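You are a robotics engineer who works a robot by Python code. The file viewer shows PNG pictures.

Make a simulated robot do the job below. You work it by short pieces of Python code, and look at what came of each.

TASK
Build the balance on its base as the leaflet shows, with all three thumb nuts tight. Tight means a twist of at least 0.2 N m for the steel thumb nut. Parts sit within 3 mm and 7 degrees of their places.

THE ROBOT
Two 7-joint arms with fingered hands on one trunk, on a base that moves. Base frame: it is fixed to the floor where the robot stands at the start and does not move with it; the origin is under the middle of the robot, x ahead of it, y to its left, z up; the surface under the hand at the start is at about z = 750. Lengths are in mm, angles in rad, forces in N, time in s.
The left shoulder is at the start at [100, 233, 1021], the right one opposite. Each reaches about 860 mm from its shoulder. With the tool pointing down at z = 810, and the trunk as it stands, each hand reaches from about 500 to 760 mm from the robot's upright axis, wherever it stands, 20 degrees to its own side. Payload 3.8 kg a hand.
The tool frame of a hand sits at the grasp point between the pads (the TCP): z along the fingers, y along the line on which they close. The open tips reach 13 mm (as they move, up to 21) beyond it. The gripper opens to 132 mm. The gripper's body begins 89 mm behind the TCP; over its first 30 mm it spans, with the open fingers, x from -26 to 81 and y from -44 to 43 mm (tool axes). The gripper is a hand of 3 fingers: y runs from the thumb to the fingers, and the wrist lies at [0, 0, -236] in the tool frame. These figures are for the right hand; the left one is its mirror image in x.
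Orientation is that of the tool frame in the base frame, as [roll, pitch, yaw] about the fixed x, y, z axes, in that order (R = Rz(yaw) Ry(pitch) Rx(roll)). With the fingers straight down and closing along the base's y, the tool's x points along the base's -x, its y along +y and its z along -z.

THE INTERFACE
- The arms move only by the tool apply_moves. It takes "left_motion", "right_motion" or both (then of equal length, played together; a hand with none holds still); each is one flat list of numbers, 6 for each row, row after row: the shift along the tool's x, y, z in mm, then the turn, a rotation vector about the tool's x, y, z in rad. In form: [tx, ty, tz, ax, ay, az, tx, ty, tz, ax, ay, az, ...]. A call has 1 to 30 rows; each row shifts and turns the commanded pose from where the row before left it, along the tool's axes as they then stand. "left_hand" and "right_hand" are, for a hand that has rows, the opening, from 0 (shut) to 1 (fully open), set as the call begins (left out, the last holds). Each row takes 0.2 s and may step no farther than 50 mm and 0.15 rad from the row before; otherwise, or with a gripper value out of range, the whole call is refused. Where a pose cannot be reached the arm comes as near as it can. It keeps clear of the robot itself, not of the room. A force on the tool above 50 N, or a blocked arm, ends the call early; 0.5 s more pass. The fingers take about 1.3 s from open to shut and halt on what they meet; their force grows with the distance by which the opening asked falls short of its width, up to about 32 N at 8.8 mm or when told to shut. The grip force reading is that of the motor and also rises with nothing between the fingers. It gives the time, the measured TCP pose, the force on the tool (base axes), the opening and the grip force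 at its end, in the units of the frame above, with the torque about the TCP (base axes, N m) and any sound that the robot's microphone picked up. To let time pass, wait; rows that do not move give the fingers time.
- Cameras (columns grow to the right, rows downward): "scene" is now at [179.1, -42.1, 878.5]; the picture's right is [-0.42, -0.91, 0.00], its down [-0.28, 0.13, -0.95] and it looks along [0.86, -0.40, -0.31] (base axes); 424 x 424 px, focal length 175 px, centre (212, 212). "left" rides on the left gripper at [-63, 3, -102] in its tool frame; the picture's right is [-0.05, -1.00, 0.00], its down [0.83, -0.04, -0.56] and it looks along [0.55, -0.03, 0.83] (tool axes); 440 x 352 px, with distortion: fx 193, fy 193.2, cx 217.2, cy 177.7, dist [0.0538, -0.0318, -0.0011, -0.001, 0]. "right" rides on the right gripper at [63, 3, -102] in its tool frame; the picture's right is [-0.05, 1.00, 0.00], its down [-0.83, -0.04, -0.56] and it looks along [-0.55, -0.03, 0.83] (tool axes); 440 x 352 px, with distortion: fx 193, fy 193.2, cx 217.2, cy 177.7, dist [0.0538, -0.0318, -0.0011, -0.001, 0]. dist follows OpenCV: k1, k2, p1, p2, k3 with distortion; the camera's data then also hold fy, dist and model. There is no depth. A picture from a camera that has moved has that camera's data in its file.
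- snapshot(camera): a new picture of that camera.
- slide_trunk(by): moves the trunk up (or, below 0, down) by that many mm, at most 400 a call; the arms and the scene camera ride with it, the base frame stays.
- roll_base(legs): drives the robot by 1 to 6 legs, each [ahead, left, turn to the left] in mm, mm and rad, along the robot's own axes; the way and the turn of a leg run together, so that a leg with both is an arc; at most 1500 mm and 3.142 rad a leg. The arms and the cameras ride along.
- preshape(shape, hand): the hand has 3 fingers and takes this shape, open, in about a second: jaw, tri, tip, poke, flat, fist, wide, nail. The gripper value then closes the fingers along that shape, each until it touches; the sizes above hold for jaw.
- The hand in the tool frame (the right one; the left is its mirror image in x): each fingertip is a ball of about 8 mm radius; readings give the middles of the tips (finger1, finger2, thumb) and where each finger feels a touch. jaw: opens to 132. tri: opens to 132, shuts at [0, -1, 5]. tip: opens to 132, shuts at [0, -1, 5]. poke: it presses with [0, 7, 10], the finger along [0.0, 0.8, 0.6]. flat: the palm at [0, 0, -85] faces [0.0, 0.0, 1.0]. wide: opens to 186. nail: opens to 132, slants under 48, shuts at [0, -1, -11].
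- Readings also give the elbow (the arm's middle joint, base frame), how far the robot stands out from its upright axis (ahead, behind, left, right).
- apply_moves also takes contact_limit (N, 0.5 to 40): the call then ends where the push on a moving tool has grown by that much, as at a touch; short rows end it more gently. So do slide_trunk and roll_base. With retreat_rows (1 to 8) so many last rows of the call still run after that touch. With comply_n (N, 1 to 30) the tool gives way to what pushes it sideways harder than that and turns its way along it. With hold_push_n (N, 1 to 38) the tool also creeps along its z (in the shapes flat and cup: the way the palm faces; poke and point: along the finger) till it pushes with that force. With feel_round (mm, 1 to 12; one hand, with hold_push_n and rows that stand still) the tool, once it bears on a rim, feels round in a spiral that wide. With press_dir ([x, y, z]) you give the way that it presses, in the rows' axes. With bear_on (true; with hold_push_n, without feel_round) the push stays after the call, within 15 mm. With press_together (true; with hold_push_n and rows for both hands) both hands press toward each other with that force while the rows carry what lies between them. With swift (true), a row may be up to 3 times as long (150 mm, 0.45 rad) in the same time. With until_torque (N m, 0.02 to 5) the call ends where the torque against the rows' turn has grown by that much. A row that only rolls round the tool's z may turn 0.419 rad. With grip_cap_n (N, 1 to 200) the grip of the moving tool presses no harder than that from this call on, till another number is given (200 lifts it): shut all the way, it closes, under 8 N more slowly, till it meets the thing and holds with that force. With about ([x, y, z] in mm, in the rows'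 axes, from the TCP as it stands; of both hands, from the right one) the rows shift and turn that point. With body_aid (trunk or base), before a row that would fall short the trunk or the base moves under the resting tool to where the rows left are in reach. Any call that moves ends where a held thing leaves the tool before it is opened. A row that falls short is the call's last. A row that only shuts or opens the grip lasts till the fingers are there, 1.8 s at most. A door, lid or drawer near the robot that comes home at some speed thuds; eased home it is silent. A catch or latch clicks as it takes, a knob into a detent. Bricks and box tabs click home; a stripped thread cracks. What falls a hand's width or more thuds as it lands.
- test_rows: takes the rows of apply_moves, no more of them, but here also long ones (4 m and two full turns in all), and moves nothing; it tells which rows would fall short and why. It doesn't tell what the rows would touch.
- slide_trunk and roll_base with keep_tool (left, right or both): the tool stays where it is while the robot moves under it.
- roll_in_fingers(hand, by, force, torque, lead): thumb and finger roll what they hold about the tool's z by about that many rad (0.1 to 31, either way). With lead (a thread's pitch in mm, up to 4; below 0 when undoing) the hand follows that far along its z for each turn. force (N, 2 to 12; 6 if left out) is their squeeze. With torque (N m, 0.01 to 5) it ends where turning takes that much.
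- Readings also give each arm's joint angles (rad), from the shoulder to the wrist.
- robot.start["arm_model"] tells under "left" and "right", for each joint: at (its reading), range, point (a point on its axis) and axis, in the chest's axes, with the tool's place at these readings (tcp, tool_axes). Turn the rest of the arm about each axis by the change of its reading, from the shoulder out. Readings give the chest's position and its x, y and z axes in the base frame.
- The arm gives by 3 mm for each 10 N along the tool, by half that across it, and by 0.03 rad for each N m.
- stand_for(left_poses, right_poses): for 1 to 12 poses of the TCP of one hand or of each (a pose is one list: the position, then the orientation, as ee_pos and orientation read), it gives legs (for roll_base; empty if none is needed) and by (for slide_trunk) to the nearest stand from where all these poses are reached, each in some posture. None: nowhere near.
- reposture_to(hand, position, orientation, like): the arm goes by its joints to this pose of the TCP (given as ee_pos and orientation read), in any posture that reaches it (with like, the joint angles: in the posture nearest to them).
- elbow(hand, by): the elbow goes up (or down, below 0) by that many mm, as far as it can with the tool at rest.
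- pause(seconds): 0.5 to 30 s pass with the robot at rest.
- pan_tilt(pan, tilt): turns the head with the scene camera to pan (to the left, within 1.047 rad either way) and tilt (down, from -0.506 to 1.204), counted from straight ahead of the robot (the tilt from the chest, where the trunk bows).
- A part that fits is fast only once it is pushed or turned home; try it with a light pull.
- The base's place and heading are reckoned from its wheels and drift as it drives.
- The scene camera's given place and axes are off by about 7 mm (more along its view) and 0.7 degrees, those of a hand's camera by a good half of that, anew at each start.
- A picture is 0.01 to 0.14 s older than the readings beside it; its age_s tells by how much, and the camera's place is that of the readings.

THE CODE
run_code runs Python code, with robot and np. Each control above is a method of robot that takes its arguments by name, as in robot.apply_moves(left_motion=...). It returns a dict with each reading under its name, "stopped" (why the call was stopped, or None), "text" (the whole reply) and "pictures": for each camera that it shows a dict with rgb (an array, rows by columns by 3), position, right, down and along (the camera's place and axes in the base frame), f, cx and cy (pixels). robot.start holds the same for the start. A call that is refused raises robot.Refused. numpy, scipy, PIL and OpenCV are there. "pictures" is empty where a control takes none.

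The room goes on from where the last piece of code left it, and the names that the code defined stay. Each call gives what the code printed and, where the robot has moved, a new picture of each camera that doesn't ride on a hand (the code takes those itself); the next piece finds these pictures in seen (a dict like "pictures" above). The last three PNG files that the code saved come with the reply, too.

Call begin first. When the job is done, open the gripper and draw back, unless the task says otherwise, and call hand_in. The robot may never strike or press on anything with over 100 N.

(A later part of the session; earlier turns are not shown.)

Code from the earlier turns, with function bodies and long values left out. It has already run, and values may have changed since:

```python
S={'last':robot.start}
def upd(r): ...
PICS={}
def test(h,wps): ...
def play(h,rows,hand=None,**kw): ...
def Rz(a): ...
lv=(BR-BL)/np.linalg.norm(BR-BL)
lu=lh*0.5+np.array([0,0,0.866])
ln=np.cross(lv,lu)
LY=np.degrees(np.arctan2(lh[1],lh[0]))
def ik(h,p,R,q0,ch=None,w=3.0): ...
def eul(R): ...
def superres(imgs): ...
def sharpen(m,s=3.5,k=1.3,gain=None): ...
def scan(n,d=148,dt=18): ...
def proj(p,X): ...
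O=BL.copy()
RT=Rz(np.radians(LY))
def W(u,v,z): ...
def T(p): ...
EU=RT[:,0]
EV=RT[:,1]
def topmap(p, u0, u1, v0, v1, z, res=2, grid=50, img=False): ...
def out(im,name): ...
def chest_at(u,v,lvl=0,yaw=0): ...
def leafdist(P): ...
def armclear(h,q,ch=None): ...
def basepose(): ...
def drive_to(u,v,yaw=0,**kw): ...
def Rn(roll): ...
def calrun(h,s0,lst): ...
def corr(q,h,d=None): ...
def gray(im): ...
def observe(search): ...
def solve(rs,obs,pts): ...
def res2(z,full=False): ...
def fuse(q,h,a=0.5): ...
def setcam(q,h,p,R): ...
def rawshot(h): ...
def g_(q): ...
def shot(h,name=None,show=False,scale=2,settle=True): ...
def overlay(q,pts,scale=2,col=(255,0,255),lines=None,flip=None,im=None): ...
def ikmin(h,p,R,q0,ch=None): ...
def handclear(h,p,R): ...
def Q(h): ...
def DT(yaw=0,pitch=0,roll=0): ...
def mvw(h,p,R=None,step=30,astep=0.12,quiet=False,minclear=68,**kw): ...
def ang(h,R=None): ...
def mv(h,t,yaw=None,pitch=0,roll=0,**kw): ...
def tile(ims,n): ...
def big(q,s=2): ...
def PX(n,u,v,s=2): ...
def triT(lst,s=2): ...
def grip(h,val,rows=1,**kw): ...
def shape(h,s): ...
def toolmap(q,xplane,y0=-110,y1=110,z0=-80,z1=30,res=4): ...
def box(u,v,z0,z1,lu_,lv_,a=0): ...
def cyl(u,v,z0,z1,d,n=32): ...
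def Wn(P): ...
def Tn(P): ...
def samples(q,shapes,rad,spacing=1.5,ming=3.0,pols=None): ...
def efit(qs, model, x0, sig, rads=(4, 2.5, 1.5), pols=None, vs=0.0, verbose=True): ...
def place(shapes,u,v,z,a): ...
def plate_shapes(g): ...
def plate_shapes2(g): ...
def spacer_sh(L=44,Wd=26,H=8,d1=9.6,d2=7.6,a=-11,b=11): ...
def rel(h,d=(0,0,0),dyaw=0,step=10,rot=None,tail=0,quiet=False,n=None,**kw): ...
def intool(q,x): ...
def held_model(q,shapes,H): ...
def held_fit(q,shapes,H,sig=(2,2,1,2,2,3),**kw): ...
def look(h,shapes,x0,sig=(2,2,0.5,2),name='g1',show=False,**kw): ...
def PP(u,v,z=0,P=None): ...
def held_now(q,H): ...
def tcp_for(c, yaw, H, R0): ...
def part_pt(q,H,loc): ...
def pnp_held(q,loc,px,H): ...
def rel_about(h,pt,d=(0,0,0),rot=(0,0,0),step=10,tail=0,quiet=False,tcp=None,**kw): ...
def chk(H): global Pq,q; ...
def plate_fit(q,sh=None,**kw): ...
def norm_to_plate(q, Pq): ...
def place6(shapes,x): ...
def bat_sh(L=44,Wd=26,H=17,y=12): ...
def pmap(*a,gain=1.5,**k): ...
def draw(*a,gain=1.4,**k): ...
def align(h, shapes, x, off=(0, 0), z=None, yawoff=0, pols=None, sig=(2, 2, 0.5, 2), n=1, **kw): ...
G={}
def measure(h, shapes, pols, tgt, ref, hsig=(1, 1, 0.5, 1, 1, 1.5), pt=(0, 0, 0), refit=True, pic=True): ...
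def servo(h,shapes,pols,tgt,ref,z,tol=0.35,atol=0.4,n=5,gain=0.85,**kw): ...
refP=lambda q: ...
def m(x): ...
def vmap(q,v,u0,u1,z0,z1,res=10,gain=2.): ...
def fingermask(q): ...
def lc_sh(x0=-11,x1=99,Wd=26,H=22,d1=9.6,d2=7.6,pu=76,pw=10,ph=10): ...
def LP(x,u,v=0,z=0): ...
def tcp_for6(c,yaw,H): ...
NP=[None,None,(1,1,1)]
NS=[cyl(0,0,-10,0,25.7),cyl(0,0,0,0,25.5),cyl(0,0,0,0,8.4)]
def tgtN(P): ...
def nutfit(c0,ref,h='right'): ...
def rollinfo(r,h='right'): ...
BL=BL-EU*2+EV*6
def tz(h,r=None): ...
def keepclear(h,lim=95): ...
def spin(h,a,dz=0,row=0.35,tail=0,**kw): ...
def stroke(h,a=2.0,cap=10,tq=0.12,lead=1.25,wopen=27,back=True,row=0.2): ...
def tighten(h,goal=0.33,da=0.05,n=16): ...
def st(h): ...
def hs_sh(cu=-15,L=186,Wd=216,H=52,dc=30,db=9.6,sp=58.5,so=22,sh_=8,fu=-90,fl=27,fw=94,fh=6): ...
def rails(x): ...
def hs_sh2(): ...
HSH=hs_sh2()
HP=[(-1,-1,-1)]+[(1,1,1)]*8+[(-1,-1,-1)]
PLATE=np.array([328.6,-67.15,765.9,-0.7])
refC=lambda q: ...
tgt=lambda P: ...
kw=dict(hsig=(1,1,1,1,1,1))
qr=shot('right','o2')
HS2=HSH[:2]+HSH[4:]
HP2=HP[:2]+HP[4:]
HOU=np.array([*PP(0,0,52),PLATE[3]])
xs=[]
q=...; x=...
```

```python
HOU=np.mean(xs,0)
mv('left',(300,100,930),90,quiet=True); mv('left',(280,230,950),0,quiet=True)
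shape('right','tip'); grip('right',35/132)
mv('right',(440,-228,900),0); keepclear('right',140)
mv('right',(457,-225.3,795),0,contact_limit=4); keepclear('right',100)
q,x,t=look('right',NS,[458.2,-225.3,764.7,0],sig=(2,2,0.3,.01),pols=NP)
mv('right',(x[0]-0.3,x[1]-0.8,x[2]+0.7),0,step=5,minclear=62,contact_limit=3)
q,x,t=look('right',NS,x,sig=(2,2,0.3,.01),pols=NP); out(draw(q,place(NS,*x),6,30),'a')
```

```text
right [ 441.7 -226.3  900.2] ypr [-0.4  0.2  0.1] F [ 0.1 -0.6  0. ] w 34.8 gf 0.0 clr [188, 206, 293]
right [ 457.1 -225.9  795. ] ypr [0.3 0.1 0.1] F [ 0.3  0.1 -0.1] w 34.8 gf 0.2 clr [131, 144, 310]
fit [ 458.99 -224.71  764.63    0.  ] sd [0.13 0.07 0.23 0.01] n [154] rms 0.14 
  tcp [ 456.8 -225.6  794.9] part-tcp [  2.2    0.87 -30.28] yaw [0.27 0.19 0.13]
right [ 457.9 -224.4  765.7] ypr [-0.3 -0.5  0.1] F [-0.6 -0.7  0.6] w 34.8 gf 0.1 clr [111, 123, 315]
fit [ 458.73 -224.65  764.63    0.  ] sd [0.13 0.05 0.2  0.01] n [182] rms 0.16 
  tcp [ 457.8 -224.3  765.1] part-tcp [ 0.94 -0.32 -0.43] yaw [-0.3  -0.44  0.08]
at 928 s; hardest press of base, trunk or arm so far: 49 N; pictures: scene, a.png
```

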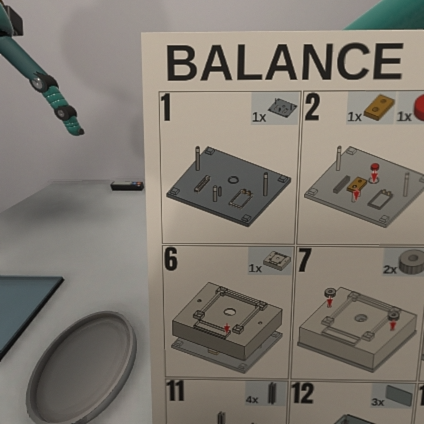

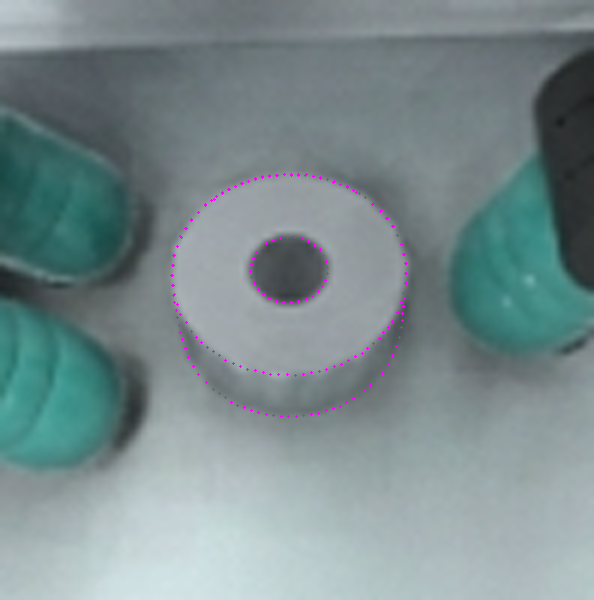

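```python
rel('right',(0.4,-0.8,-0.3),tail=1,quiet=True)
r=grip('right',0,grip_cap_n=6); r=grip('right',0,rows=2,grip_cap_n=10); st('right')
q,x,t=look('right',NS,x,sig=(2,2,0.3,.01),pols=NP); HELD=intool(q,x); print(HELD[0])
rel('right',(-3,0,15),step=4,tail=1,quiet=True)
q=shot('right','g2'); H2,sh=held_fit(q,NS,HELD,sig=(1,1,1,3,3,.01),pols=NP); G['H']=H2
rel('right',(-15,0,95),step=18,quiet=True)
def HPt(u,v,z=0,P=None): return PP(u,v,z,HOU if P is None else P)
refH=lambda q:efit([q],lambda x:place(HS2,*x),HOU,[2,2,1,0.5],rads=(3,2,1.5),pols=HP2,verbose=False)
R=DT(-72); mvw('right',W(*HPt(0,-90,60))-R@H2[0],R,step=25)
mvw('right',W(*HPt(0,-90,10.2+13.5+8))-R@H2[0],R,step=10)
kw=dict(pt=(0,0,-13.5),hsig=(0.5,0.5,0.4,1,1,0.01))
def tgtN(P): return HPt(0,-90,10.2,P),held_now(G['q'],G['Hn'])[1][2]
e,ea=servo('right',NS,NP,tgtN,refH,2.5,tol=0.45,n=5,**kw); print(G['Pq'])
out(draw(G['q'],G['sh']+place(HS2+[cyl(0,-90,0,10,8)],*G['Pq']),3,30,gain=1.1),'a')
```

```text
right [ 458.4 -226.4  765.2] ypr [-0.3 -0.5  0.1] F [ 0.2 -0.1 -0.2] w 19.2 gf 9.9 clr [110, 122, 315]
   | right_touch: [[8.1, 11.8, 4.9], [-7.6, 12.1, 4.7], [-0.4, -11.1, 4.0]]
fit [ 458.33 -224.31  764.76    0.  ] sd [0.16 0.08 0.23 0.01] n [102] rms 0.14 
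  tcp [ 458.4 -226.3  764.8] part-tcp [-0.07  1.95 -0.05] yaw [-0.26 -0.44  0.1 ]
[0.078 1.945 0.057]
fit [ 0.24  0.08 -0.33  0.89 -0.42  0.  ] sd [0.23 0.09 0.4  1.13 0.88 0.01] n [101] rms 0.12 
right [ 324.9 -159.8  874.7] ypr [-72.2   0.5   0.1] F [-0.1 -0.  -0.1] w 19.6 gf 9.9 clr [227, 199, 178]
   | right_touch: [[8.2, 11.7, 4.9], [-7.1, 11.5, 4.3], [0.1, -10.2, 4.4]]
right [ 325.5 -157.   848.2] ypr [-71.5  -0.2   0.2] F [-0.   0.5 -0.9] w 19.6 gf 9.8 clr [216, 185, 179]
   | right_touch: [[8.0, 12.0, 5.5], [-7.0, 11.9, 4.7], [1.5, -11.2, 4.3]]
  err [-1.32  0.65  9.66] yaw 0.00 tilt [-0.7 -0.3] held [ 0.3  1.8 -0.2] F [-0.1  0.2 -0.4]
  err [0.17 0.37 2.91] yaw 0.00 tilt [-0.6 -0.5] held [ 0.3  1.7 -0.2] F [ 0.7  0.1 -0.2]
[329.335 -67.44  816.052  -0.887]
at 940 s; hardest press of base, trunk or arm so far: 49 N; pictures: scene, a.png
```

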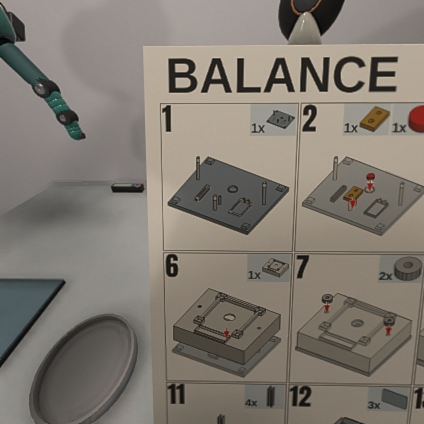

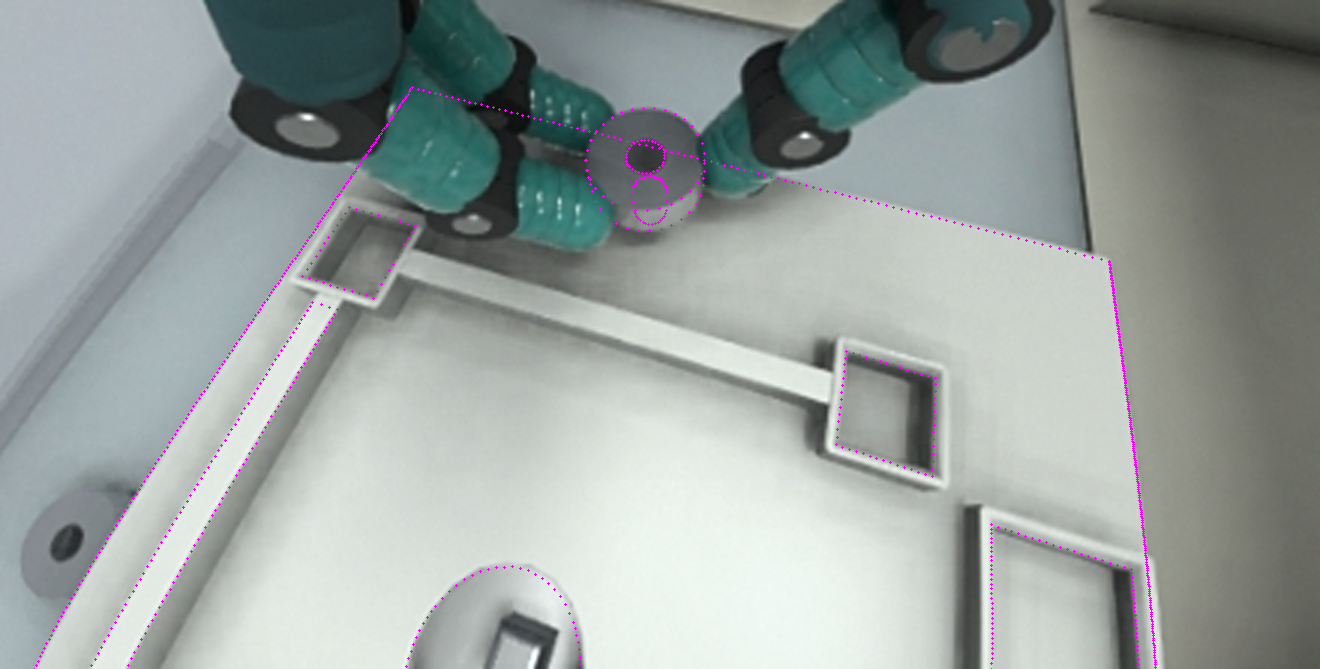

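```python
rel('right',(-0.4,-0.1,-12),step=1,contact_limit=3)
e,ea=measure('right',NS,NP,tgtN,refH,**kw)
out(draw(G['q'],G['sh'],6,40,gain=1.2),'a')
```

```text
STOPPED stopped in row 13 (right hand): the force on the tool changed by as much as was asked; the commanded pose now lies on the row's line, as far along as the tool got
right [ 327.  -158.   835.8] ypr [-71.5  -0.2   0.2] F [ 0.4 -0.9 -0.3] w 19.3 gf 10.1 clr [209, 178, 180]
   | right_touch: [[8.2, 12.0, 3.9], [-7.0, 12.0, 3.7], [0.4, -11.0, 3.6]]
  err [-0.53 -0.8  -5.46] yaw 0.00 tilt [-0.7 -0.3] held [ 0.2  1.4 -0.2] F [-0.3 -0.2  0.7]
at 943 s; hardest press of base, trunk or arm so far: 49 N; pictures: scene, a.png
```

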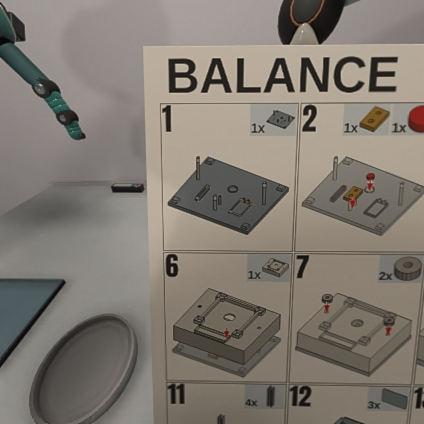

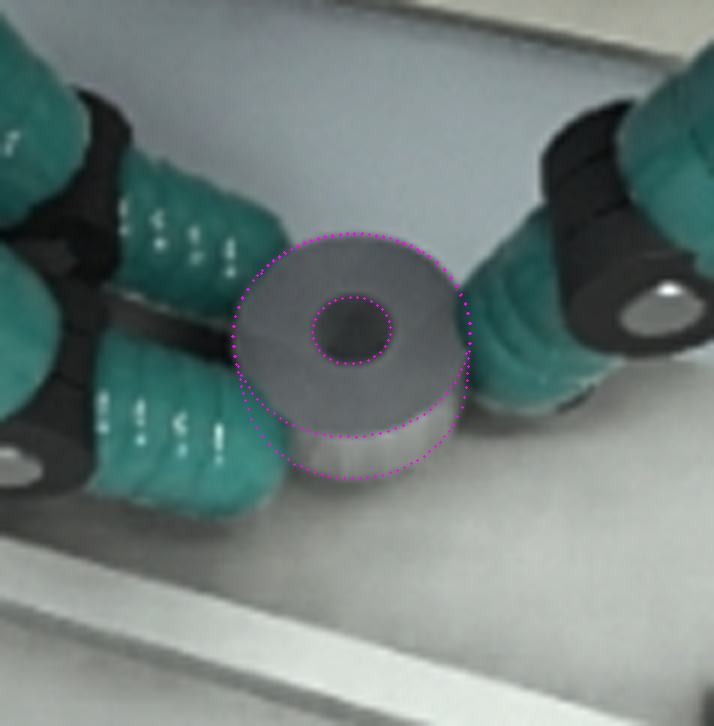

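```python
def stroke2(h,ab,a=1.2,cap=10,tq=0.12,lead=0.95,wopen=26,row=0.2):
    grip(h,0,grip_cap_n=cap); y0=ang(h)[0]; t0=tz(h)
    r=spin(h,a,lead*a/6.283,row=row,until_torque=tq,about=list(ab)); turned=np.radians((y0-ang(h)[0]+90)%360-90); stop=r['stopped']
    msg=' %.2f tz %.2f F%s'%(turned,tz(h),np.round(r[h+'_force'],0))+''.join(l for l in r['text'].split('\n') if 'heard' in l or 'leant' in l)
    if not stop:
        grip(h,wopen/132); r=spin(h,-a,row=0.3,about=list(ab)); keepclear(h,100)
        if h+'_touch' in r: msg+=' touch '+str(r[h+'_touch'])
    print(msg,end=';'); return stop
def rundown(h,ab,c0,n,every=5,z0=18):
    for i in range(n):
        s=stroke2(h,ab)
        if s: print(); st(h); return True
        if i%every==every-1:
            z0-=every*0.24; print(); q,sh=nutfit(lambda P:HPt(*c0,z0,P),refH,h); z0=sh[1][0,2]-refH(q)[2]; G['q']=q;G['sh']=sh
    return False
done=rundown('right',(0.2,1.5,0),(-0.5,-90.5),10,z0=18.2)
out(draw(G['q'],G['sh'],6,40,gain=1.2),'a'); st('right')
```

```text
1.21 tz -0.03 F[-4.  1.  2.]; 1.20 tz -0.02 F[-1.  0. -0.]; 1.20 tz -0.01 F[-2. -1.  1.]; 1.20 tz 0.00 F[-2.  1. -1.]; 1.20 tz -0.00 F[-2.  0.  0.];
fit [-0.05 -0.06  0.44] sd [0.09 0.18 0.32] n [92] rms 0.19 
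nut top 17.436400056864045 tcp 17.562749831642805 [-0.911 -0.91 ]
 1.20 tz -0.06 F[-2.  1. -0.]; 1.20 tz -0.02 F[-3.  2. -0.]; 1.20 tz -0.00 F[-2.  0.  0.]; 1.20 tz -0.03 F[-2.  2. -1.]; 1.20 tz 0.00 F[-4. -1.  0.];
fit [ 0.88  0.41 -2.05] sd [0.09 0.2  0.34] n [89] rms 0.30 
nut top 14.188756441585724 tcp 16.201536756668133 [1.144 0.311]
right [ 328.8 -157.5  834.9] ypr [-71.6  -0.2  -0.3] F [-0.1 -0.2 -0.2] w 24.9 gf 0.2 clr [206, 178, 183]
at 994 s; hardest press of base, trunk or arm so far: 49 N; pictures: scene, a.png
```

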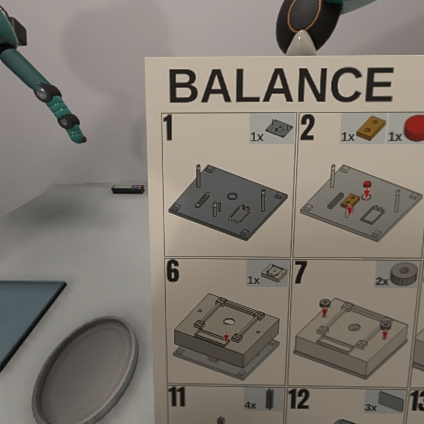

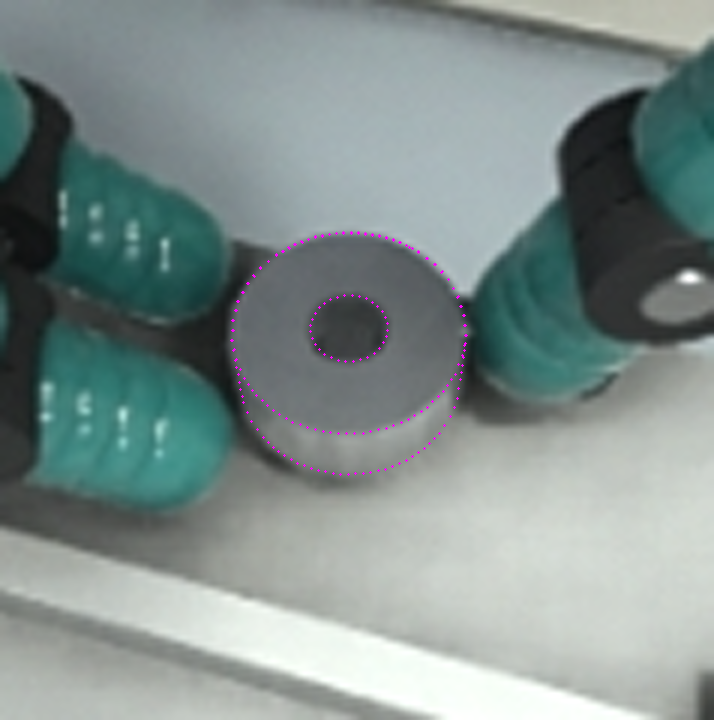

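```python
refH=lambda q:efit([q],lambda x:place(HS2,*x),HOU,[1,1,1,0.3],rads=(2,1.5,1.2),pols=HP2,verbose=False)
done=rundown('right',(0.2,1.5,0),(-0.5,-90.3),15,z0=16.0)
q=shot('right','m'); out(draw(q,G['sh'],6,40,gain=1.2),'a'); st('right')
```

```text
1.20 tz -0.01 F[-3. -2.  1.]; 1.20 tz -0.04 F[-0.  1. -0.]; 1.20 tz -0.06 F[-2. -2.  0.]; 1.21 tz -0.01 F[-2. -0. -0.]; 1.20 tz -0.03 F[-4.  1.  0.];
fit [0.43 0.08 0.11] sd [0.1  0.2  0.34] n [91] rms 0.23 
nut top 14.911341168129638 tcp 17.20112474289897 [ 0.01  -1.032]
 1.21 tz -0.03 F[-3.  1.  0.]; 1.21 tz 0.01 F[-3. -1. -0.]; 1.20 tz -0.02 F[-2.  1. -0.]; 1.20 tz -0.00 F[-2.  2.  0.]; 1.20 tz -0.04 F[-3. -1.  1.];
fit [ 0.76  0.32 -1.53] sd [0.1  0.21 0.36] n [85] rms 0.28 
nut top 12.176782783119506 tcp 15.468933877845416 [0.056 0.673]
 1.20 tz -0.06 F[-3.  2.  0.]; 1.20 tz -0.06 F[-5.  1. -0.];STOPPED stopped in row 5 (right hand): the torque grew by the amount asked; the commanded pose is now the measured one
 0.85 tz -0.10 F[-2.  0.  1.];
right [ 326.2 -156.5  834.9] ypr [-120.6   -0.1   -0.4] F [-1.9  0.   0.7] w 16.5 gf 10.3 clr [211, 178, 181]
   | right_touch: [[8.3, 11.6, 5.0], [-7.0, 11.7, 5.3], [1.6, -11.4, 4.3]]
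right [ 326.2 -156.5  834.9] ypr [-120.6   -0.1   -0.4] F [-0.9 -0.1 -0.2] w 16.4 gf 9.9 clr [211, 178, 181]
   | right_touch: [[7.9, 11.9, 4.2], [-7.1, 10.4, 4.9], [1.2, -11.0, 6.2]]
at 1059 s; hardest press of base, trunk or arm so far: 49 N; pictures: scene, a.png
```

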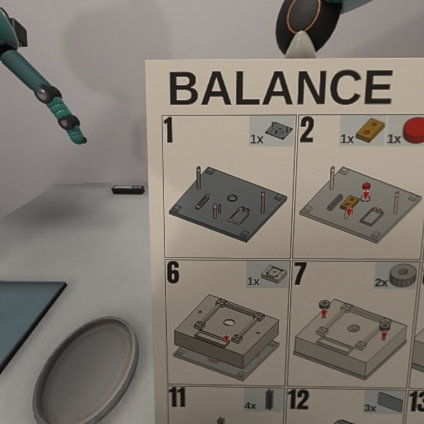

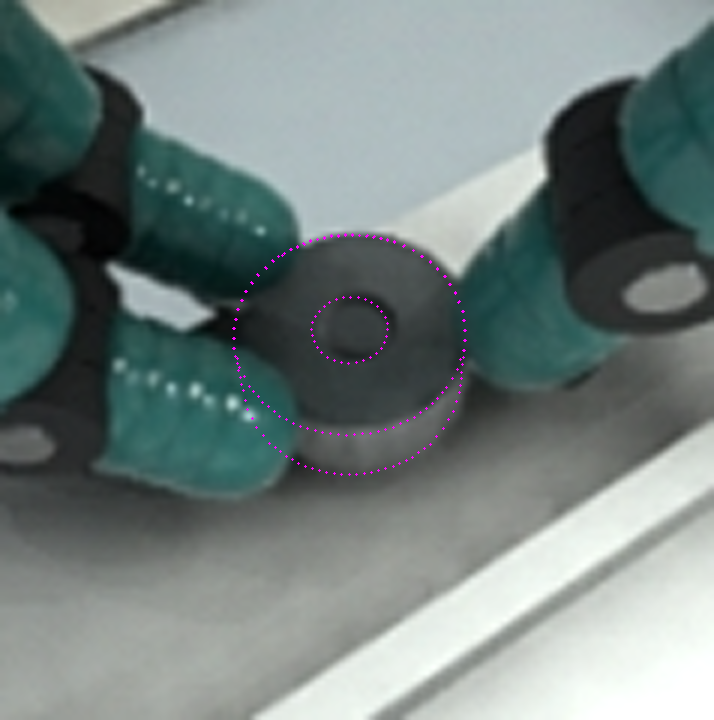

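```python
AB=[0.2,1.5,0]
grip('right',26/132); spin('right',-0.82,about=AB); rel('right',(0,0,-2.2),step=1,contact_limit=2.5)
grip('right',0,grip_cap_n=7); grip('right',0,rows=3,grip_cap_n=28); st('right')
def tighten(h,goal=0.33,da=0.06,n=19,ab=None):
    for i in range(n):
        r=spin(h,da,tail=2,**({'about':ab} if ab else {})); t_=[tz(h)]
        for k in range(2): upd(robot.apply_moves(**{h+'_motion':[0.]*6})); t_.append(tz(h))
        m_=-np.mean(t_); print('%.0f:%.2f'%(ang(h)[0],m_),np.round(r[h+'_mean force'],0),''.join(l for l in r['text'].split('\n') if 'heard' in l),end='; ')
        if m_>goal or r['stopped']: break
    print(); st(h); return m_
tighten('right',ab=AB)
```

```text
right [ 326.9 -157.9  832.3] ypr [-73.8  -0.6  -0.3] F [ 0.4 -0.9  0. ] w 24.1 gf 0.1 clr [200, 176, 184]
right [ 325.9 -156.8  832.5] ypr [-73.8  -0.6  -0.3] F [-0.8 -0.1 -0.1] w 16.4 gf 27.9 clr [200, 174, 182]
   | right_touch: [[9.6, 10.4, 5.1], [-9.0, 11.7, 4.5], [-0.3, -11.3, 3.5]]
-77:0.08 [-1. -0. -0.] ; -80:0.15 [-1. -2. -0.] ; -83:0.16 [-1. -3. -0.] ; -87:0.20 [-1. -1.  0.] ; -90:0.19 [-1. -1.  0.] ; -94:0.20 [-1. -1.  0.] ; -98:0.22 [-2.  1. -0.] ; -101:0.23 [-2. -1.  0.] ; -104:0.24 [-2. -2. -0.] ; -107:0.26 [-1. -2.  0.] ; -111:0.25 [-1. -2.  0.] ; -115:0.28 [-2. -2.  0.] ; -118:0.29 [-1. -1.  0.] ; -121:0.30 [-0. -0.  0.] ; -124:0.33 [-2.  1. -0.] ; 
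right [ 325.7 -156.3  832. ] ypr [-124.5   -0.1   -0.3] F [-2.9 -0.3  0.3] w 16.1 gf 28.0 clr [212, 177, 180]
   | right_touch: [[8.5, 12.1, 5.1], [-7.6, 10.5, 4.8], [0.1, -11.3, 4.5]]
at 1084 s; hardest press of base, trunk or arm so far: 49 N; pictures: scene
```

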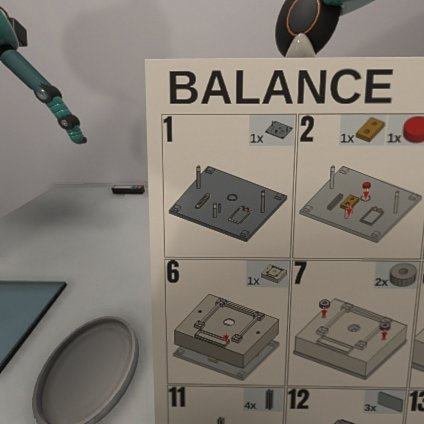

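```python
grip('right',26/132); rel('right',(0,0,60),step=10)
mv('right',(320,-200,980),0); mv('right',(300,-280,1040),0); mv('left',(280,200,1000),0)
print(T(S['last']['chest position']),S['last']['trunk travel left (down, up)'])
for ub,vb in [(-177,60),(-168,60),(-168,80)]:
    ch=chest_at(ub,vb,-50)
    for h,t,yaw in [('right',(457,-49,764),0),('left',(465,240,768),180),('right',(310,-345,790),0)]:
        q,e,m_=ik(h,W(*t),DT(yaw),Q(h),ch,w=1); print(ub,vb,h,'err %.0f q4 %.2f'%(e,q[3]),armclear(h,q,ch))
```

```text
right [ 325.2 -158.3  892.3] ypr [-125.    -0.2   -0.3] F [-0.1  0.4 -0.7] w 25.3 gf 0.0 clr [227, 209, 180]
right [ 322.  -198.8  979.1] ypr [-0.1 -0.3  0.2] F [-0.6 -0.5 -0.3] w 25.3 gf 0.1 clr [235, 247, 186]
right [ 298.4 -278.  1039.1] ypr [-0.1 -0.  -0.2] F [0.8 0.1 0.8] w 25.3 gf 0.1 clr [260, 271, 192]
left [ 279.2  199.7 1001.3] ypr [0.2 0.2 0.3] F [-0.  -0.7 -0.1] w 127.1 gf 0.1 clr [351, 333, 257]
[-157.27   -41.296 1131.1  ] [-426.0, 55.0]
-177 60 right err 0 q4 0.75 [71, 82, 311]
-177 60 left err 0 q4 0.80 [357, 355, 401]
-177 60 right err 0 q4 1.63 [156, 77, 164]
-168 60 right err 0 q4 0.84 [72, 89, 311]
-168 60 left err 0 q4 0.88 [363, 364, 401]
-168 60 right err 0 q4 1.67 [157, 79, 164]
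-168 80 right err 0 q4 0.88 [73, 88, 311]
-168 80 left err 0 q4 0.86 [374, 367, 401]
-168 80 right err 0 q4 1.64 [159, 78, 164]
at 1095 s; hardest press of base, trunk or arm so far: 49 N; pictures: scene
```

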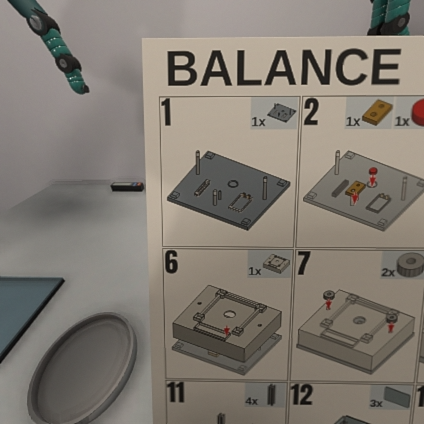

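```python
def reanchor(x):
    # x: housing pose as now measured in table coords -> shift the table frame so that it reads HOU
    global O,RT,EU,EV,LY,BL,lv,lu,ln
    blT=T(BL); c=W(*x[:3]); da=x[3]-HOU[3]; Rd=Rz(np.radians(da))
    LY+=da; RT=Rz(np.radians(LY)); EU,EV=RT[:,0],RT[:,1]
    O=c-RT@HOU[:3]; O[2]=0; BL=W(*blT); lv,lu,ln=Rd@lv,Rd@lu,Rd@ln
    print('reanchored by',(x-HOU).round(2),'base',np.round(basepose(),1))
def relocalize(h,views,shapes=None,pols=None):
    shapes=shapes or HS2; pols=pols or HP2; xs=[]; x=HOU.copy()
    for t,yaw in views:
        mv(h,t,yaw,quiet=True); q=shot(h,'m')
        x=efit([q],lambda x:place(shapes,*x),x,[6,6,1.5,1.5],rads=(8,5,3,2,1.5) if not xs else (3,2,1.5),pols=pols); xs.append(x)
    out(draw(q,place(shapes,*x),2,10,gain=1.1),'a'); return np.mean(xs,0)
drive_to(-175,62)
x=relocalize('right',[((320,-67,950),0),((330,-67,915),-60),((320,-70,915),60)])
```

```text
base [-178.5   65.5    0.3] None []
fit [329.81 -68.12 816.8   -0.83] sd [0.04 0.05 0.08 0.03] n [675] rms 0.23 
fit [329.94 -67.71 816.31  -0.82] sd [0.03 0.04 0.07 0.03] n [785] rms 0.23 
fit [329.1  -67.72 816.64  -0.7 ] sd [0.03 0.04 0.07 0.03] n [791] rms 0.24
at 1107 s; hardest press of base, trunk or arm so far: 49 N; pictures: scene, a.png
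```

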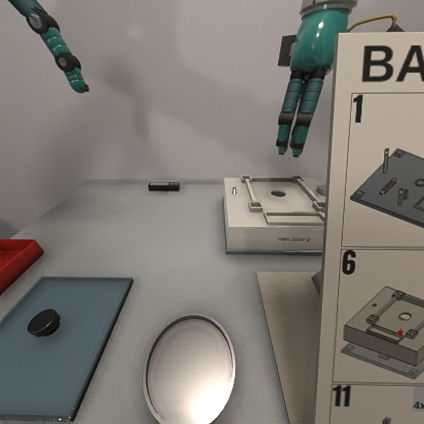

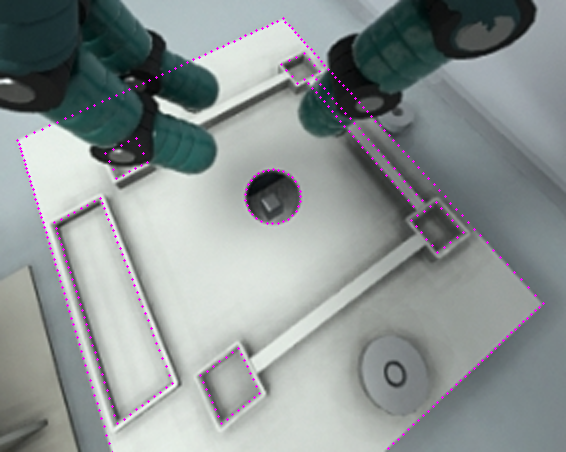

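```python
reanchor(x)
grip('right',35/132)
mv('right',(440,-50,900),0); keepclear('right',140)
mv('right',(457,-49,810),0,contact_limit=4); keepclear('right',110)
q,x,t=look('right',NS,[457.2,-48.8,764.7,0],sig=(2,2,0.3,.01),pols=NP,rads=(5,3,1.5))
mv('right',(x[0],x[1]-1.3,775),0,step=6,minclear=62,contact_limit=3)
q,x,t=look('right',NS,x,sig=(2,2,0.3,.01),pols=NP)
rel('right',(x[0]-t[0],x[1]-1.3-t[1],x[2]+0.3-t[2]),step=3,contact_limit=3)
q,x,t=look('right',NS,x,sig=(2,2,0.3,.01),pols=NP); out(draw(q,place(NS,*x),6,30),'a')
```

```text
reanchored by [ 0.49 -0.46 -1.19 -0.02] base [-179.    65.9    0.3]
right [438.4 -53.5 900.9] ypr [-0.2 -0.1 -0.3] F [ 0.7  0.3 -0.3] w 33.4 gf 0.1 clr [175, 195, 293]
right [455.2 -46.8 809.1] ypr [-0.2 -0.2  0.3] F [0.8 1.1 0.1] w 33.4 gf 0.0 clr [126, 141, 308]
fit [456.67 -49.25 764.68   0.  ] sd [0.12 0.08 0.24 0.01] n [136] rms 0.14 
  tcp [455.5 -46.7 809.6] part-tcp [  1.22  -2.59 -44.91] yaw [-0.09 -0.03  0.23]
right [459.7 -48.2 776.1] ypr [0.4 0.5 0.3] F [0.3 0.5 0.4] w 33.4 gf 0.1 clr [109, 122, 312]
fit [457.25 -48.07 764.68   0.  ] sd [0.13 0.06 0.22 0.01] n [158] rms 0.15 
  tcp [459.8 -48.  775.8] part-tcp [ -2.54  -0.08 -11.15] yaw [0.47 0.4  0.23]
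right [456.5 -50.3 764.6] ypr [0.5 0.5 0.3] F [-0.3  0.   0.8] w 33.1 gf 0.0 clr [104, 117, 310]
   | right_touch: [-, -, [5.3, -29.1, 14.5]]
fit [457.11 -48.05 764.48   0.  ] sd [0.14 0.05 0.2  0.01] n [174] rms 0.17 
  tcp [456.9 -49.9 764.6] part-tcp [ 0.17  1.85 -0.15] yaw [0.47 0.44 0.22]
at 1119 s; hardest press of base, trunk or arm so far: 49 N; pictures: scene, a.png
```

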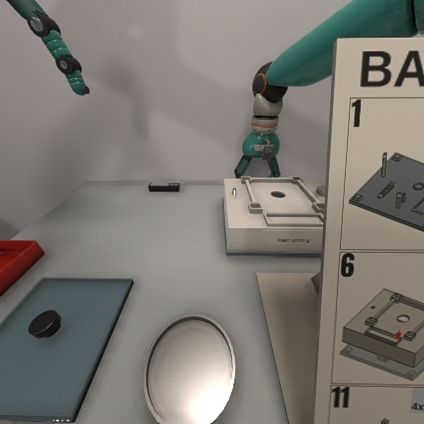

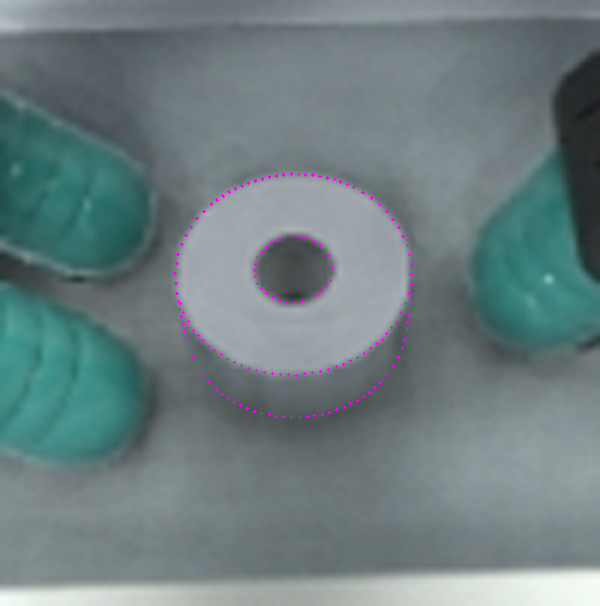

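```python
r=grip('right',0,grip_cap_n=6); r=grip('right',0,rows=2,grip_cap_n=10); st('right')
q,x,t=look('right',NS,x,sig=(2,2,0.3,.01),pols=NP); HELD=intool(q,x); print(HELD[0])
rel('right',(0,0,15),step=4,tail=1,quiet=True)
q=shot('right','g2'); H2,sh=held_fit(q,NS,HELD,sig=(1,1,1,3,3,.01),pols=NP); G['H']=H2
rel('right',(-5,0,100),step=18,quiet=True)
R=DT(-39); mvw('right',W(*HPt(0,90,60))-R@H2[0],R,step=25)
mvw('right',W(*HPt(0,90,10.2+13.5+8))-R@H2[0],R,step=10)
def tgtN(P): return HPt(-0.4,89.8,10.2,P),held_now(G['q'],G['Hn'])[1][2]
refH=lambda q:efit([q],lambda x:place(HS2,*x),HOU-[0,0,0.6,0],[1,1,1,0.3],rads=(2.5,1.5,1.2),pols=HP2,verbose=False)
e,ea=servo('right',NS,NP,tgtN,refH,2.8,tol=0.45,n=5,**kw); print(G['Pq'])
a1=draw(G['q'],G['sh']+place(HS2+[cyl(0,90,0,10,8)],*G['Pq']),2,30,gain=1.1)
rel('right',(-e[0]*0.4,-e[1]*0.4,-12),step=1,contact_limit=3)
e,ea=measure('right',NS,NP,tgtN,refH,**kw)
out(tile([a1,draw(G['q'],G['sh'],4,40,gain=1.2)],2),'a')
```

```text
right [456.5 -50.4 764.6] ypr [0.5 0.5 0.3] F [ 0.1 -0.   0. ] w 16.8 gf 9.8 clr [104, 117, 309]
   | right_touch: [[8.4, 12.7, 4.4], [-7.1, 13.1, 5.1], [0.1, -9.3, 4.1]]
fit [457.26 -46.56 764.58  -0.  ] sd [0.16 0.08 0.23 0.01] n [98] rms 0.15 
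  tcp [457.  -50.  764.5] part-tcp [0.23 3.41 0.05] yaw [0.47 0.44 0.22]
[-0.255  3.411 -0.031]
fit [-0.07  0.08  0.11  0.83 -0.6  -0.  ] sd [0.24 0.08 0.42 1.07 0.66 0.01] n [106] rms 0.13 
right [327.2  20.4 877. ] ypr [-38.9   0.1  -0.5] F [0.9 0.8 0. ] w 16.8 gf 10.0 clr [198, 199, 182]
   | right_touch: [[9.4, 13.0, 4.4], [-7.3, 13.4, 5.1], [-0.1, -8.4, 3.5]]
right [328.   19.9 850.7] ypr [-39.2   0.1   0.1] F [-0.1  0.3 -0.4] w 16.8 gf 10.1 clr [187, 184, 183]
   | right_touch: [[9.5, 13.1, 4.8], [-8.9, 12.7, 4.6], [-0.6, -8.8, 3.8]]
  err [1.12 0.75 9.89] yaw 0.00 tilt [-0.9 -0.2] held [-0.4  3.5  0.1] F [-0.1 -0.1 -0.2]
  err [-0.07 -0.65  3.16] yaw 0.00 tilt [-1.1  0.4] held [-0.6  3.2  0. ] F [ 0.1  0.1 -0.3]
  err [-0.07  0.44  2.08] yaw 0.00 tilt [-1.   0.4] held [-0.6  3.1  0. ] F [ 0.1 -0.3 -0.4]
[328.868 -67.108 817.543  -0.714]
STOPPED stopped in row 13 (right hand): the force on the tool changed by as much as was asked; the commanded pose now lies on the row's line, as far along as the tool got
right [327.6  19.5 835.3] ypr [-39.2  -0.    0.1] F [1.5 1.  0.1] w 16.5 gf 9.8 clr [180, 175, 182]
   | right_touch: [[8.2, 14.1, 3.1], [-9.2, 11.6, 4.1], [0.8, -9.1, 4.3]]
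  err [ 0.11  0.17 -5.65] yaw 0.00 tilt [-1.  -0.1] held [-1.   3.2 -0.1] F [1.  0.5 0.7]
at 1134 s; hardest press of base, trunk or arm so far: 49 N; pictures: scene, a.png
```

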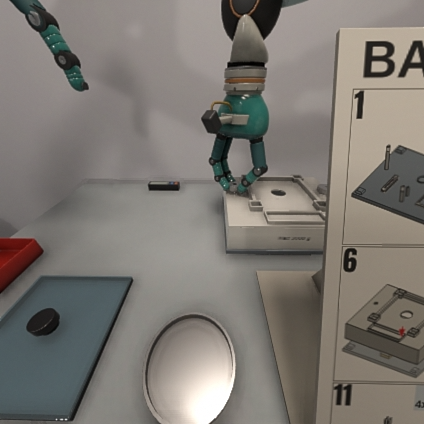

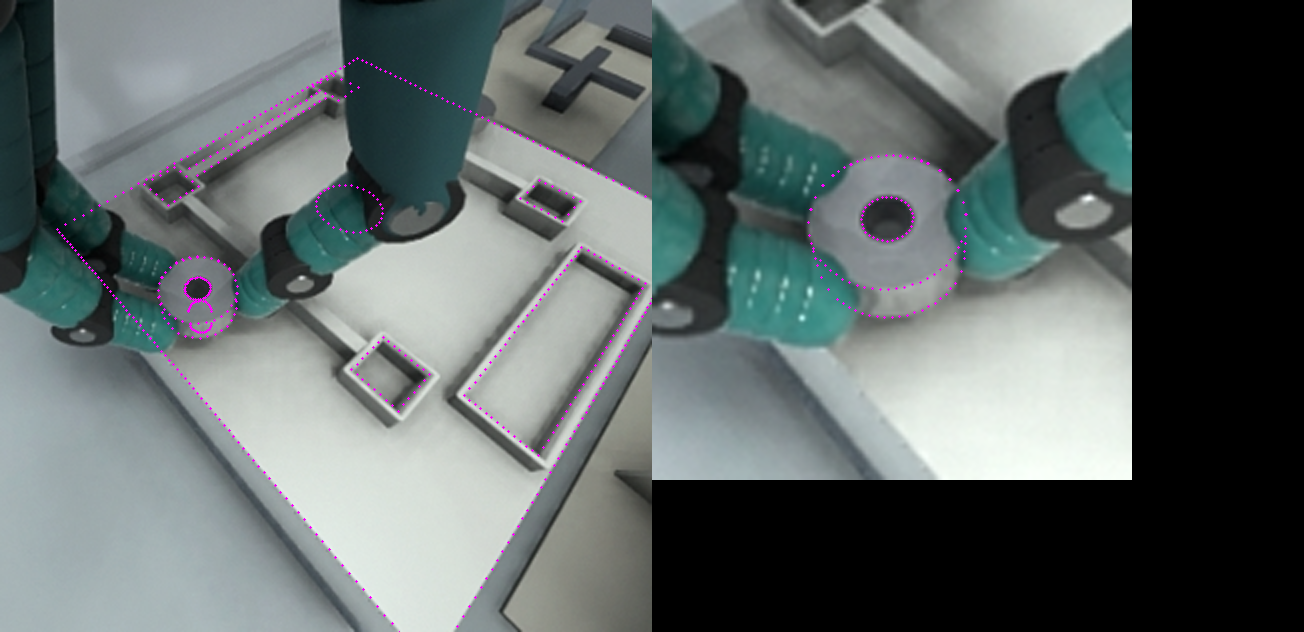

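```python
s=stroke2('right',(-1,3.2,0))
play('right',[[-0.8,1.3,0,0,0,0],[0]*6]); AB=[-0.2,1.9,0]
done=rundown('right',AB,(-0.3,90),30,every=10,z0=18)
q=shot('right','m'); out(draw(q,G['sh'],6,40,gain=1.2),'a')
```

```text
1.20 tz -0.03 F[-1.  1.  0.]; 1.19 tz 0.00 F[ 0.  0. -0.]; 1.20 tz -0.02 F[-2.  0. -0.]; 1.19 tz -0.04 F[-2.  2.  0.]; 1.19 tz -0.04 F[-1.  2.  0.]; 1.20 tz 0.01 F[-2. -1.  0.]; 1.20 tz -0.03 F[-3. -1.  0.]; 1.20 tz 0.00 F[-2. -1.  0.]; 1.20 tz 0.00 F[-1. -0.  0.]; 1.20 tz 0.01 F[-2. -3. -0.]; 1.20 tz -0.01 F[-2. -2. -0.];
fit [-0.09  0.22 -0.06] sd [0.16 0.14 0.32] n [85] rms 0.14 
nut top 15.538100817969621 tcp 17.108918762892813 [-0.852 -1.151]
 1.20 tz 0.01 F[-2.  0. -1.] touch [None, None, [-4.9, -30.4, 9.4]]; 1.20 tz 0.02 F[-4.  0.  0.]; 1.21 tz -0.04 F[-3.  1.  0.]; 1.20 tz -0.06 F[-3. -1. -1.]; 1.20 tz -0.02 F[-1. -3.  1.]; 1.20 tz -0.02 F[-1. -1.  1.]; 1.20 tz -0.05 F[-1.  0.  1.]; 1.20 tz 0.01 F[-4. -1.  0.]; 1.20 tz -0.02 F[-1. -3.  0.]; 1.20 tz -0.03 F[-3.  0.  1.];
fit [-0.05  0.22  0.09] sd [0.17 0.14 0.34] n [89] rms 0.19 
nut top 13.226468282570863 tcp 17.889958117896867 [-0.586 -0.663]
 1.20 tz -0.07 F[-0. -0.  1.];STOPPED stopped in row 6 (right hand): the torque grew by the amount asked; the commanded pose is now the measured one
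 1.03 tz -0.05 F[-1.  0.  1.];
right [328.3  22.7 834.6] ypr [-97.8   0.1  -0.2] F [-0.8 -0.1  0.7] w 15.9 gf 10.5 clr [181, 176, 184]
   | right_touch: [[7.7, 12.0, 5.6], [-7.1, 11.6, 5.9], [0.2, -11.4, 6.3]]
at 1251 s; hardest press of base, trunk or arm so far: 49 N; pictures: scene, a.png
```

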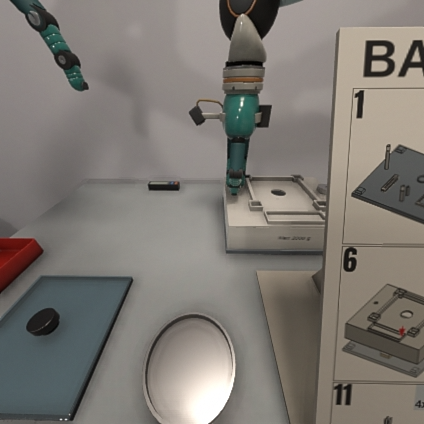

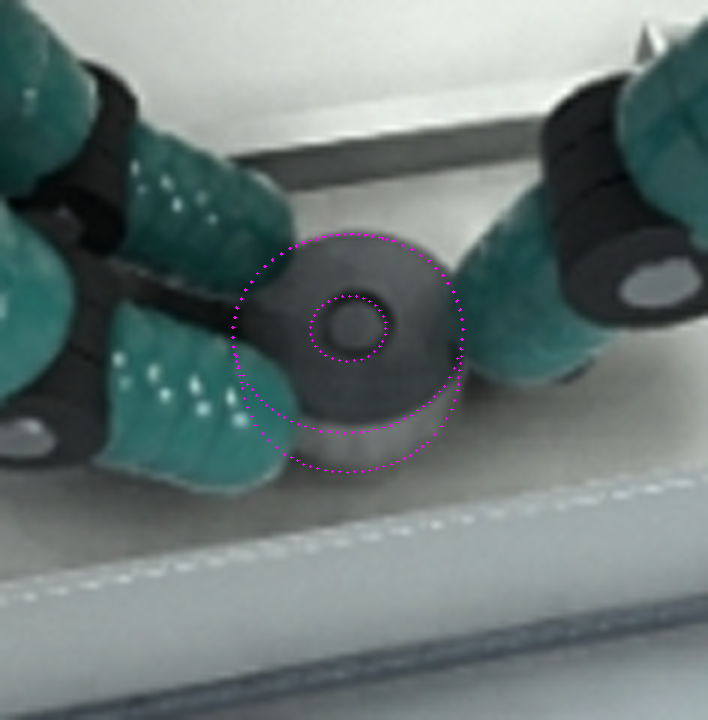

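```python
grip('right',26/132); spin('right',-0.88,about=AB); rel('right',(0,0,-2.6),step=1,contact_limit=2.5)
grip('right',0,grip_cap_n=7); grip('right',0,rows=3,grip_cap_n=28); st('right')
m_=tighten('right',ab=AB,n=18)
```

```text
right [329.3  22.3 833. ] ypr [-47.5  -0.1  -0.2] F [0.5 0.2 0.5] w 23.8 gf 0.0 clr [169, 171, 184]
right [327.6  22.6 830.9] ypr [-47.6  -0.1  -0.2] F [-2.  -0.1  0.1] w 16.1 gf 27.6 clr [169, 170, 183]
   | right_touch: [[7.5, 11.9, 5.1], [-7.8, 11.5, 5.2], [-0.6, -11.2, 3.9]]
-51:0.08 [-2.  2.  0.] ; -54:0.16 [-1.  3.  0.] ; -57:0.18 [-2.  3.  0.] ; -61:0.18 [0. 3. 0.] ; -64:0.18 [-2.  2. -0.] ; -68:0.22 [-2.  2. -0.] ; -71:0.21 [-2.  2. -0.] ; -74:0.24 [-1.  4.  0.] ; -78:0.23 [-1.  4.  0.] ; -81:0.26 [ 1.  4. -0.] ; -84:0.26 [1. 3. 0.] ; -88:0.27 [1. 3. 0.] ; -92:0.30 [ 1.  2. -0.] ; -95:0.31 [ 1.  2. -0.] ; -99:0.19 [1. 1. 0.] ; -102:0.31 [ 0. -2. -0.] ; -105:0.31 [-0. -2. -0.] ; -109:0.14 [ 0. -0.  0.] ; 
right [327.5  25.  832.1] ypr [-109.1    0.1   -0.2] F [0.6 2.  2.2] w 15.3 gf 28.1 clr [183, 176, 185]
   | right_touch: [[8.2, 10.5, 5.0], [-8.6, 11.2, 4.3], [-0.8, -10.9, 3.6]]
at 1281 s; hardest press of base, trunk or arm so far: 49 N; pictures: scene
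```

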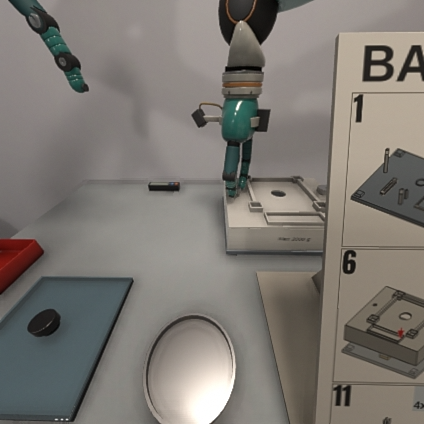

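```python
print(S['last']['text'][-900:])
grip('right',27/132); spin('right',-0.8,about=AB)
q,sh=nutfit(lambda P:HPt(-0.3,90,12.5,P),refH); t=T(q['tcp'][0]); c=sh[1].mean(0); yd=RT.T@q['tcp'][1][:,1]; print(refH(q))
g=c-1.5*yd; rel('right',(g[0]-t[0],g[1]-t[1],-0.5),tail=1,contact_limit=2.5)
grip('right',0,grip_cap_n=7); grip('right',0,rows=3,grip_cap_n=31); st('right')
m_=tighten('right',ab=AB,n=7,da=0.04,goal=0.31)
```

```text
, -346.2, 832.1]
right_orientation: [-3.138, 0.002, 0.985]
right_force: [1.1, 2.1, 2.5]
right_mean force: [1.09, 1.82, 2.15]
right_torque: [-0.01, -0.02, 0.15]
right_grip_width: 15.3
right_grip_force: 28.1
right_shape: tip
right_fingertips: [[11.7, 13.8, 5.3], [-12.1, 15.4, 3.8], [-0.4, -16.5, 3.8]]
right_touch: [[8.2, 10.5, 5.0], [-8.6, 11.2, 4.3], [-0.8, -10.9, 3.6]]
right_joint angles: [2.077, 0.672, -1.881, 1.552, 1.855, -1.066, 1.529]
right_elbow: [370.8, -546.2, 1202.4]
right joints allow a turn about the tool's z of: [1.92, -4.538]
trunk travel left (down, up): [-426.0, 56.0]
robot x, y, heading: [66.6, -179.8, -0.248]
stands out: [565.0, 280.0, 544.0, 351.0]
chest position: [89.8, -185.9, 1131.1]
chest axes: [[0.9124, -0.2328, -0.3368], [0.2471, 0.969, -0.0002], [0.3264, -0.083, 0.9416]]
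head pan, tilt: [0.002, 0.6]
hardest press of base, trunk or arm so far: 49 N
stops so far: 1
fit [-0.18  0.06  0.32] sd [0.11 0.2  0.36] n [80] rms 0.17 
nut top 12.821185770873171 tcp 14.896172331660068 [-2.572 -1.46 ]
[329.552 -67.341 816.795  -0.91 ]
right [328.5  22.5 833.1] ypr [-63.6   0.1  -0.2] F [ 0.9 -0.3 -0.2] w 28.1 gf 0.1 clr [174, 173, 185]
right [327.6  22.  832.1] ypr [-63.7   0.1  -0.4] F [-1.5 -0.6  0.4] w 18.8 gf 30.4 clr [174, 172, 185]
   | right_touch: [[9.7, 10.9, 5.9], [-9.0, 11.1, 3.6], [-0.1, -11.2, 3.3]]
-66:0.05 [-2. -2.  1.] ; -68:0.10 [-3. -2.  1.] ; -70:0.16 [-3. -2.  1.] ; -72:0.22 [-4. -1.  1.] ; -74:0.32 [-3. -1.  1.] ; 
right [327.4  21.7 831.9] ypr [-74.5   0.2  -0.2] F [-2.9 -2.3  0.7] w 18.4 gf 31.1 clr [174, 172, 185]
   | right_touch: [[7.0, 12.5, 4.8], [-8.1, 10.3, 4.3], [0.5, -11.5, 2.8]]
at 1293 s; hardest press of base, trunk or arm so far: 49 N; pictures: scene
```

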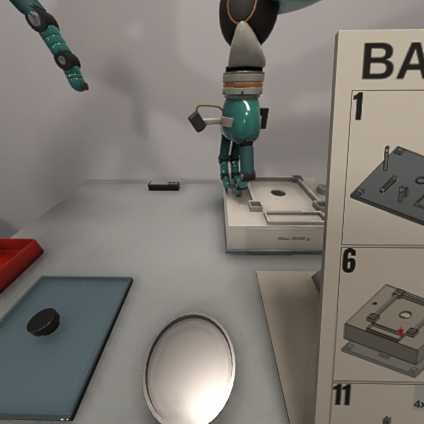

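```python
grip('right',27/132); rel('right',(0,0,70),step=10)
mv('right',(320,-150,980),0); mv('right',(300,-260,1000),0)
grip('left',106/132)
mv('left',(380,240,900),90); mv('left',(380,240,860),180); mv('left',(455,238,830),180)
shot('left','d1',show=True)
mv('left',(400,200,830),150); shot('left','d2')
mv('left',(400,280,830),205); shot('left','d3'); print(Q('left'))
out(tile([topmap(PICS[n],435,495,180,300,767,7,grid=10) for n in('d1','d2','d3')],2),'a')
```

```text
right [329.1  23.6 901.9] ypr [-75.2   0.1  -0.3] F [ 0.6 -0.2  0. ] w 27.4 gf 0.0 clr [202, 212, 184]
right [ 321.4 -151.3  977.3] ypr [0.  0.3 0.5] F [-0.2  0.3  0.2] w 27.3 gf 0.1 clr [232, 234, 183]
right [ 299.3 -260.1 1002.8] ypr [-0.  -0.1  0. ] F [-0.1 -0.2  0.4] w 27.3 gf 0.1 clr [253, 237, 174]
left [379.9 239.  900.2] ypr [89.9 -0.2  0.3] F [ 0.8 -0.1 -0.1] w 104.9 gf 0.1 clr [413, 362, 337]
left [380.2 240.6 860.6] ypr [-179.7   -0.1   -0. ] F [0.4 0.1 0. ] w 104.9 gf 0.0 clr [412, 350, 339]
left [454.7 238.3 832.8] ypr [179.9  -0.    0. ] F [ 0.5  0.2 -0.1] w 104.9 gf 0.1 clr [382, 375, 393]
left [401.  199.6 828. ] ypr [149.9  -0.2  -0.2] F [-0.2 -0.8  0.4] w 104.9 gf 0.0 clr [393, 330, 326]
left [399.8 279.1 828.2] ypr [-154.9   -0.2   -0. ] F [ 0.2 -0.3 -0.5] w 104.9 gf 0.0 clr [412, 383, 379]
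[ 1.745  0.979 -1.51   1.388 -1.487  1.307  2.782]
at 1316 s; hardest press of base, trunk or arm so far: 49 N; pictures: scene, d1.png, a.png
```

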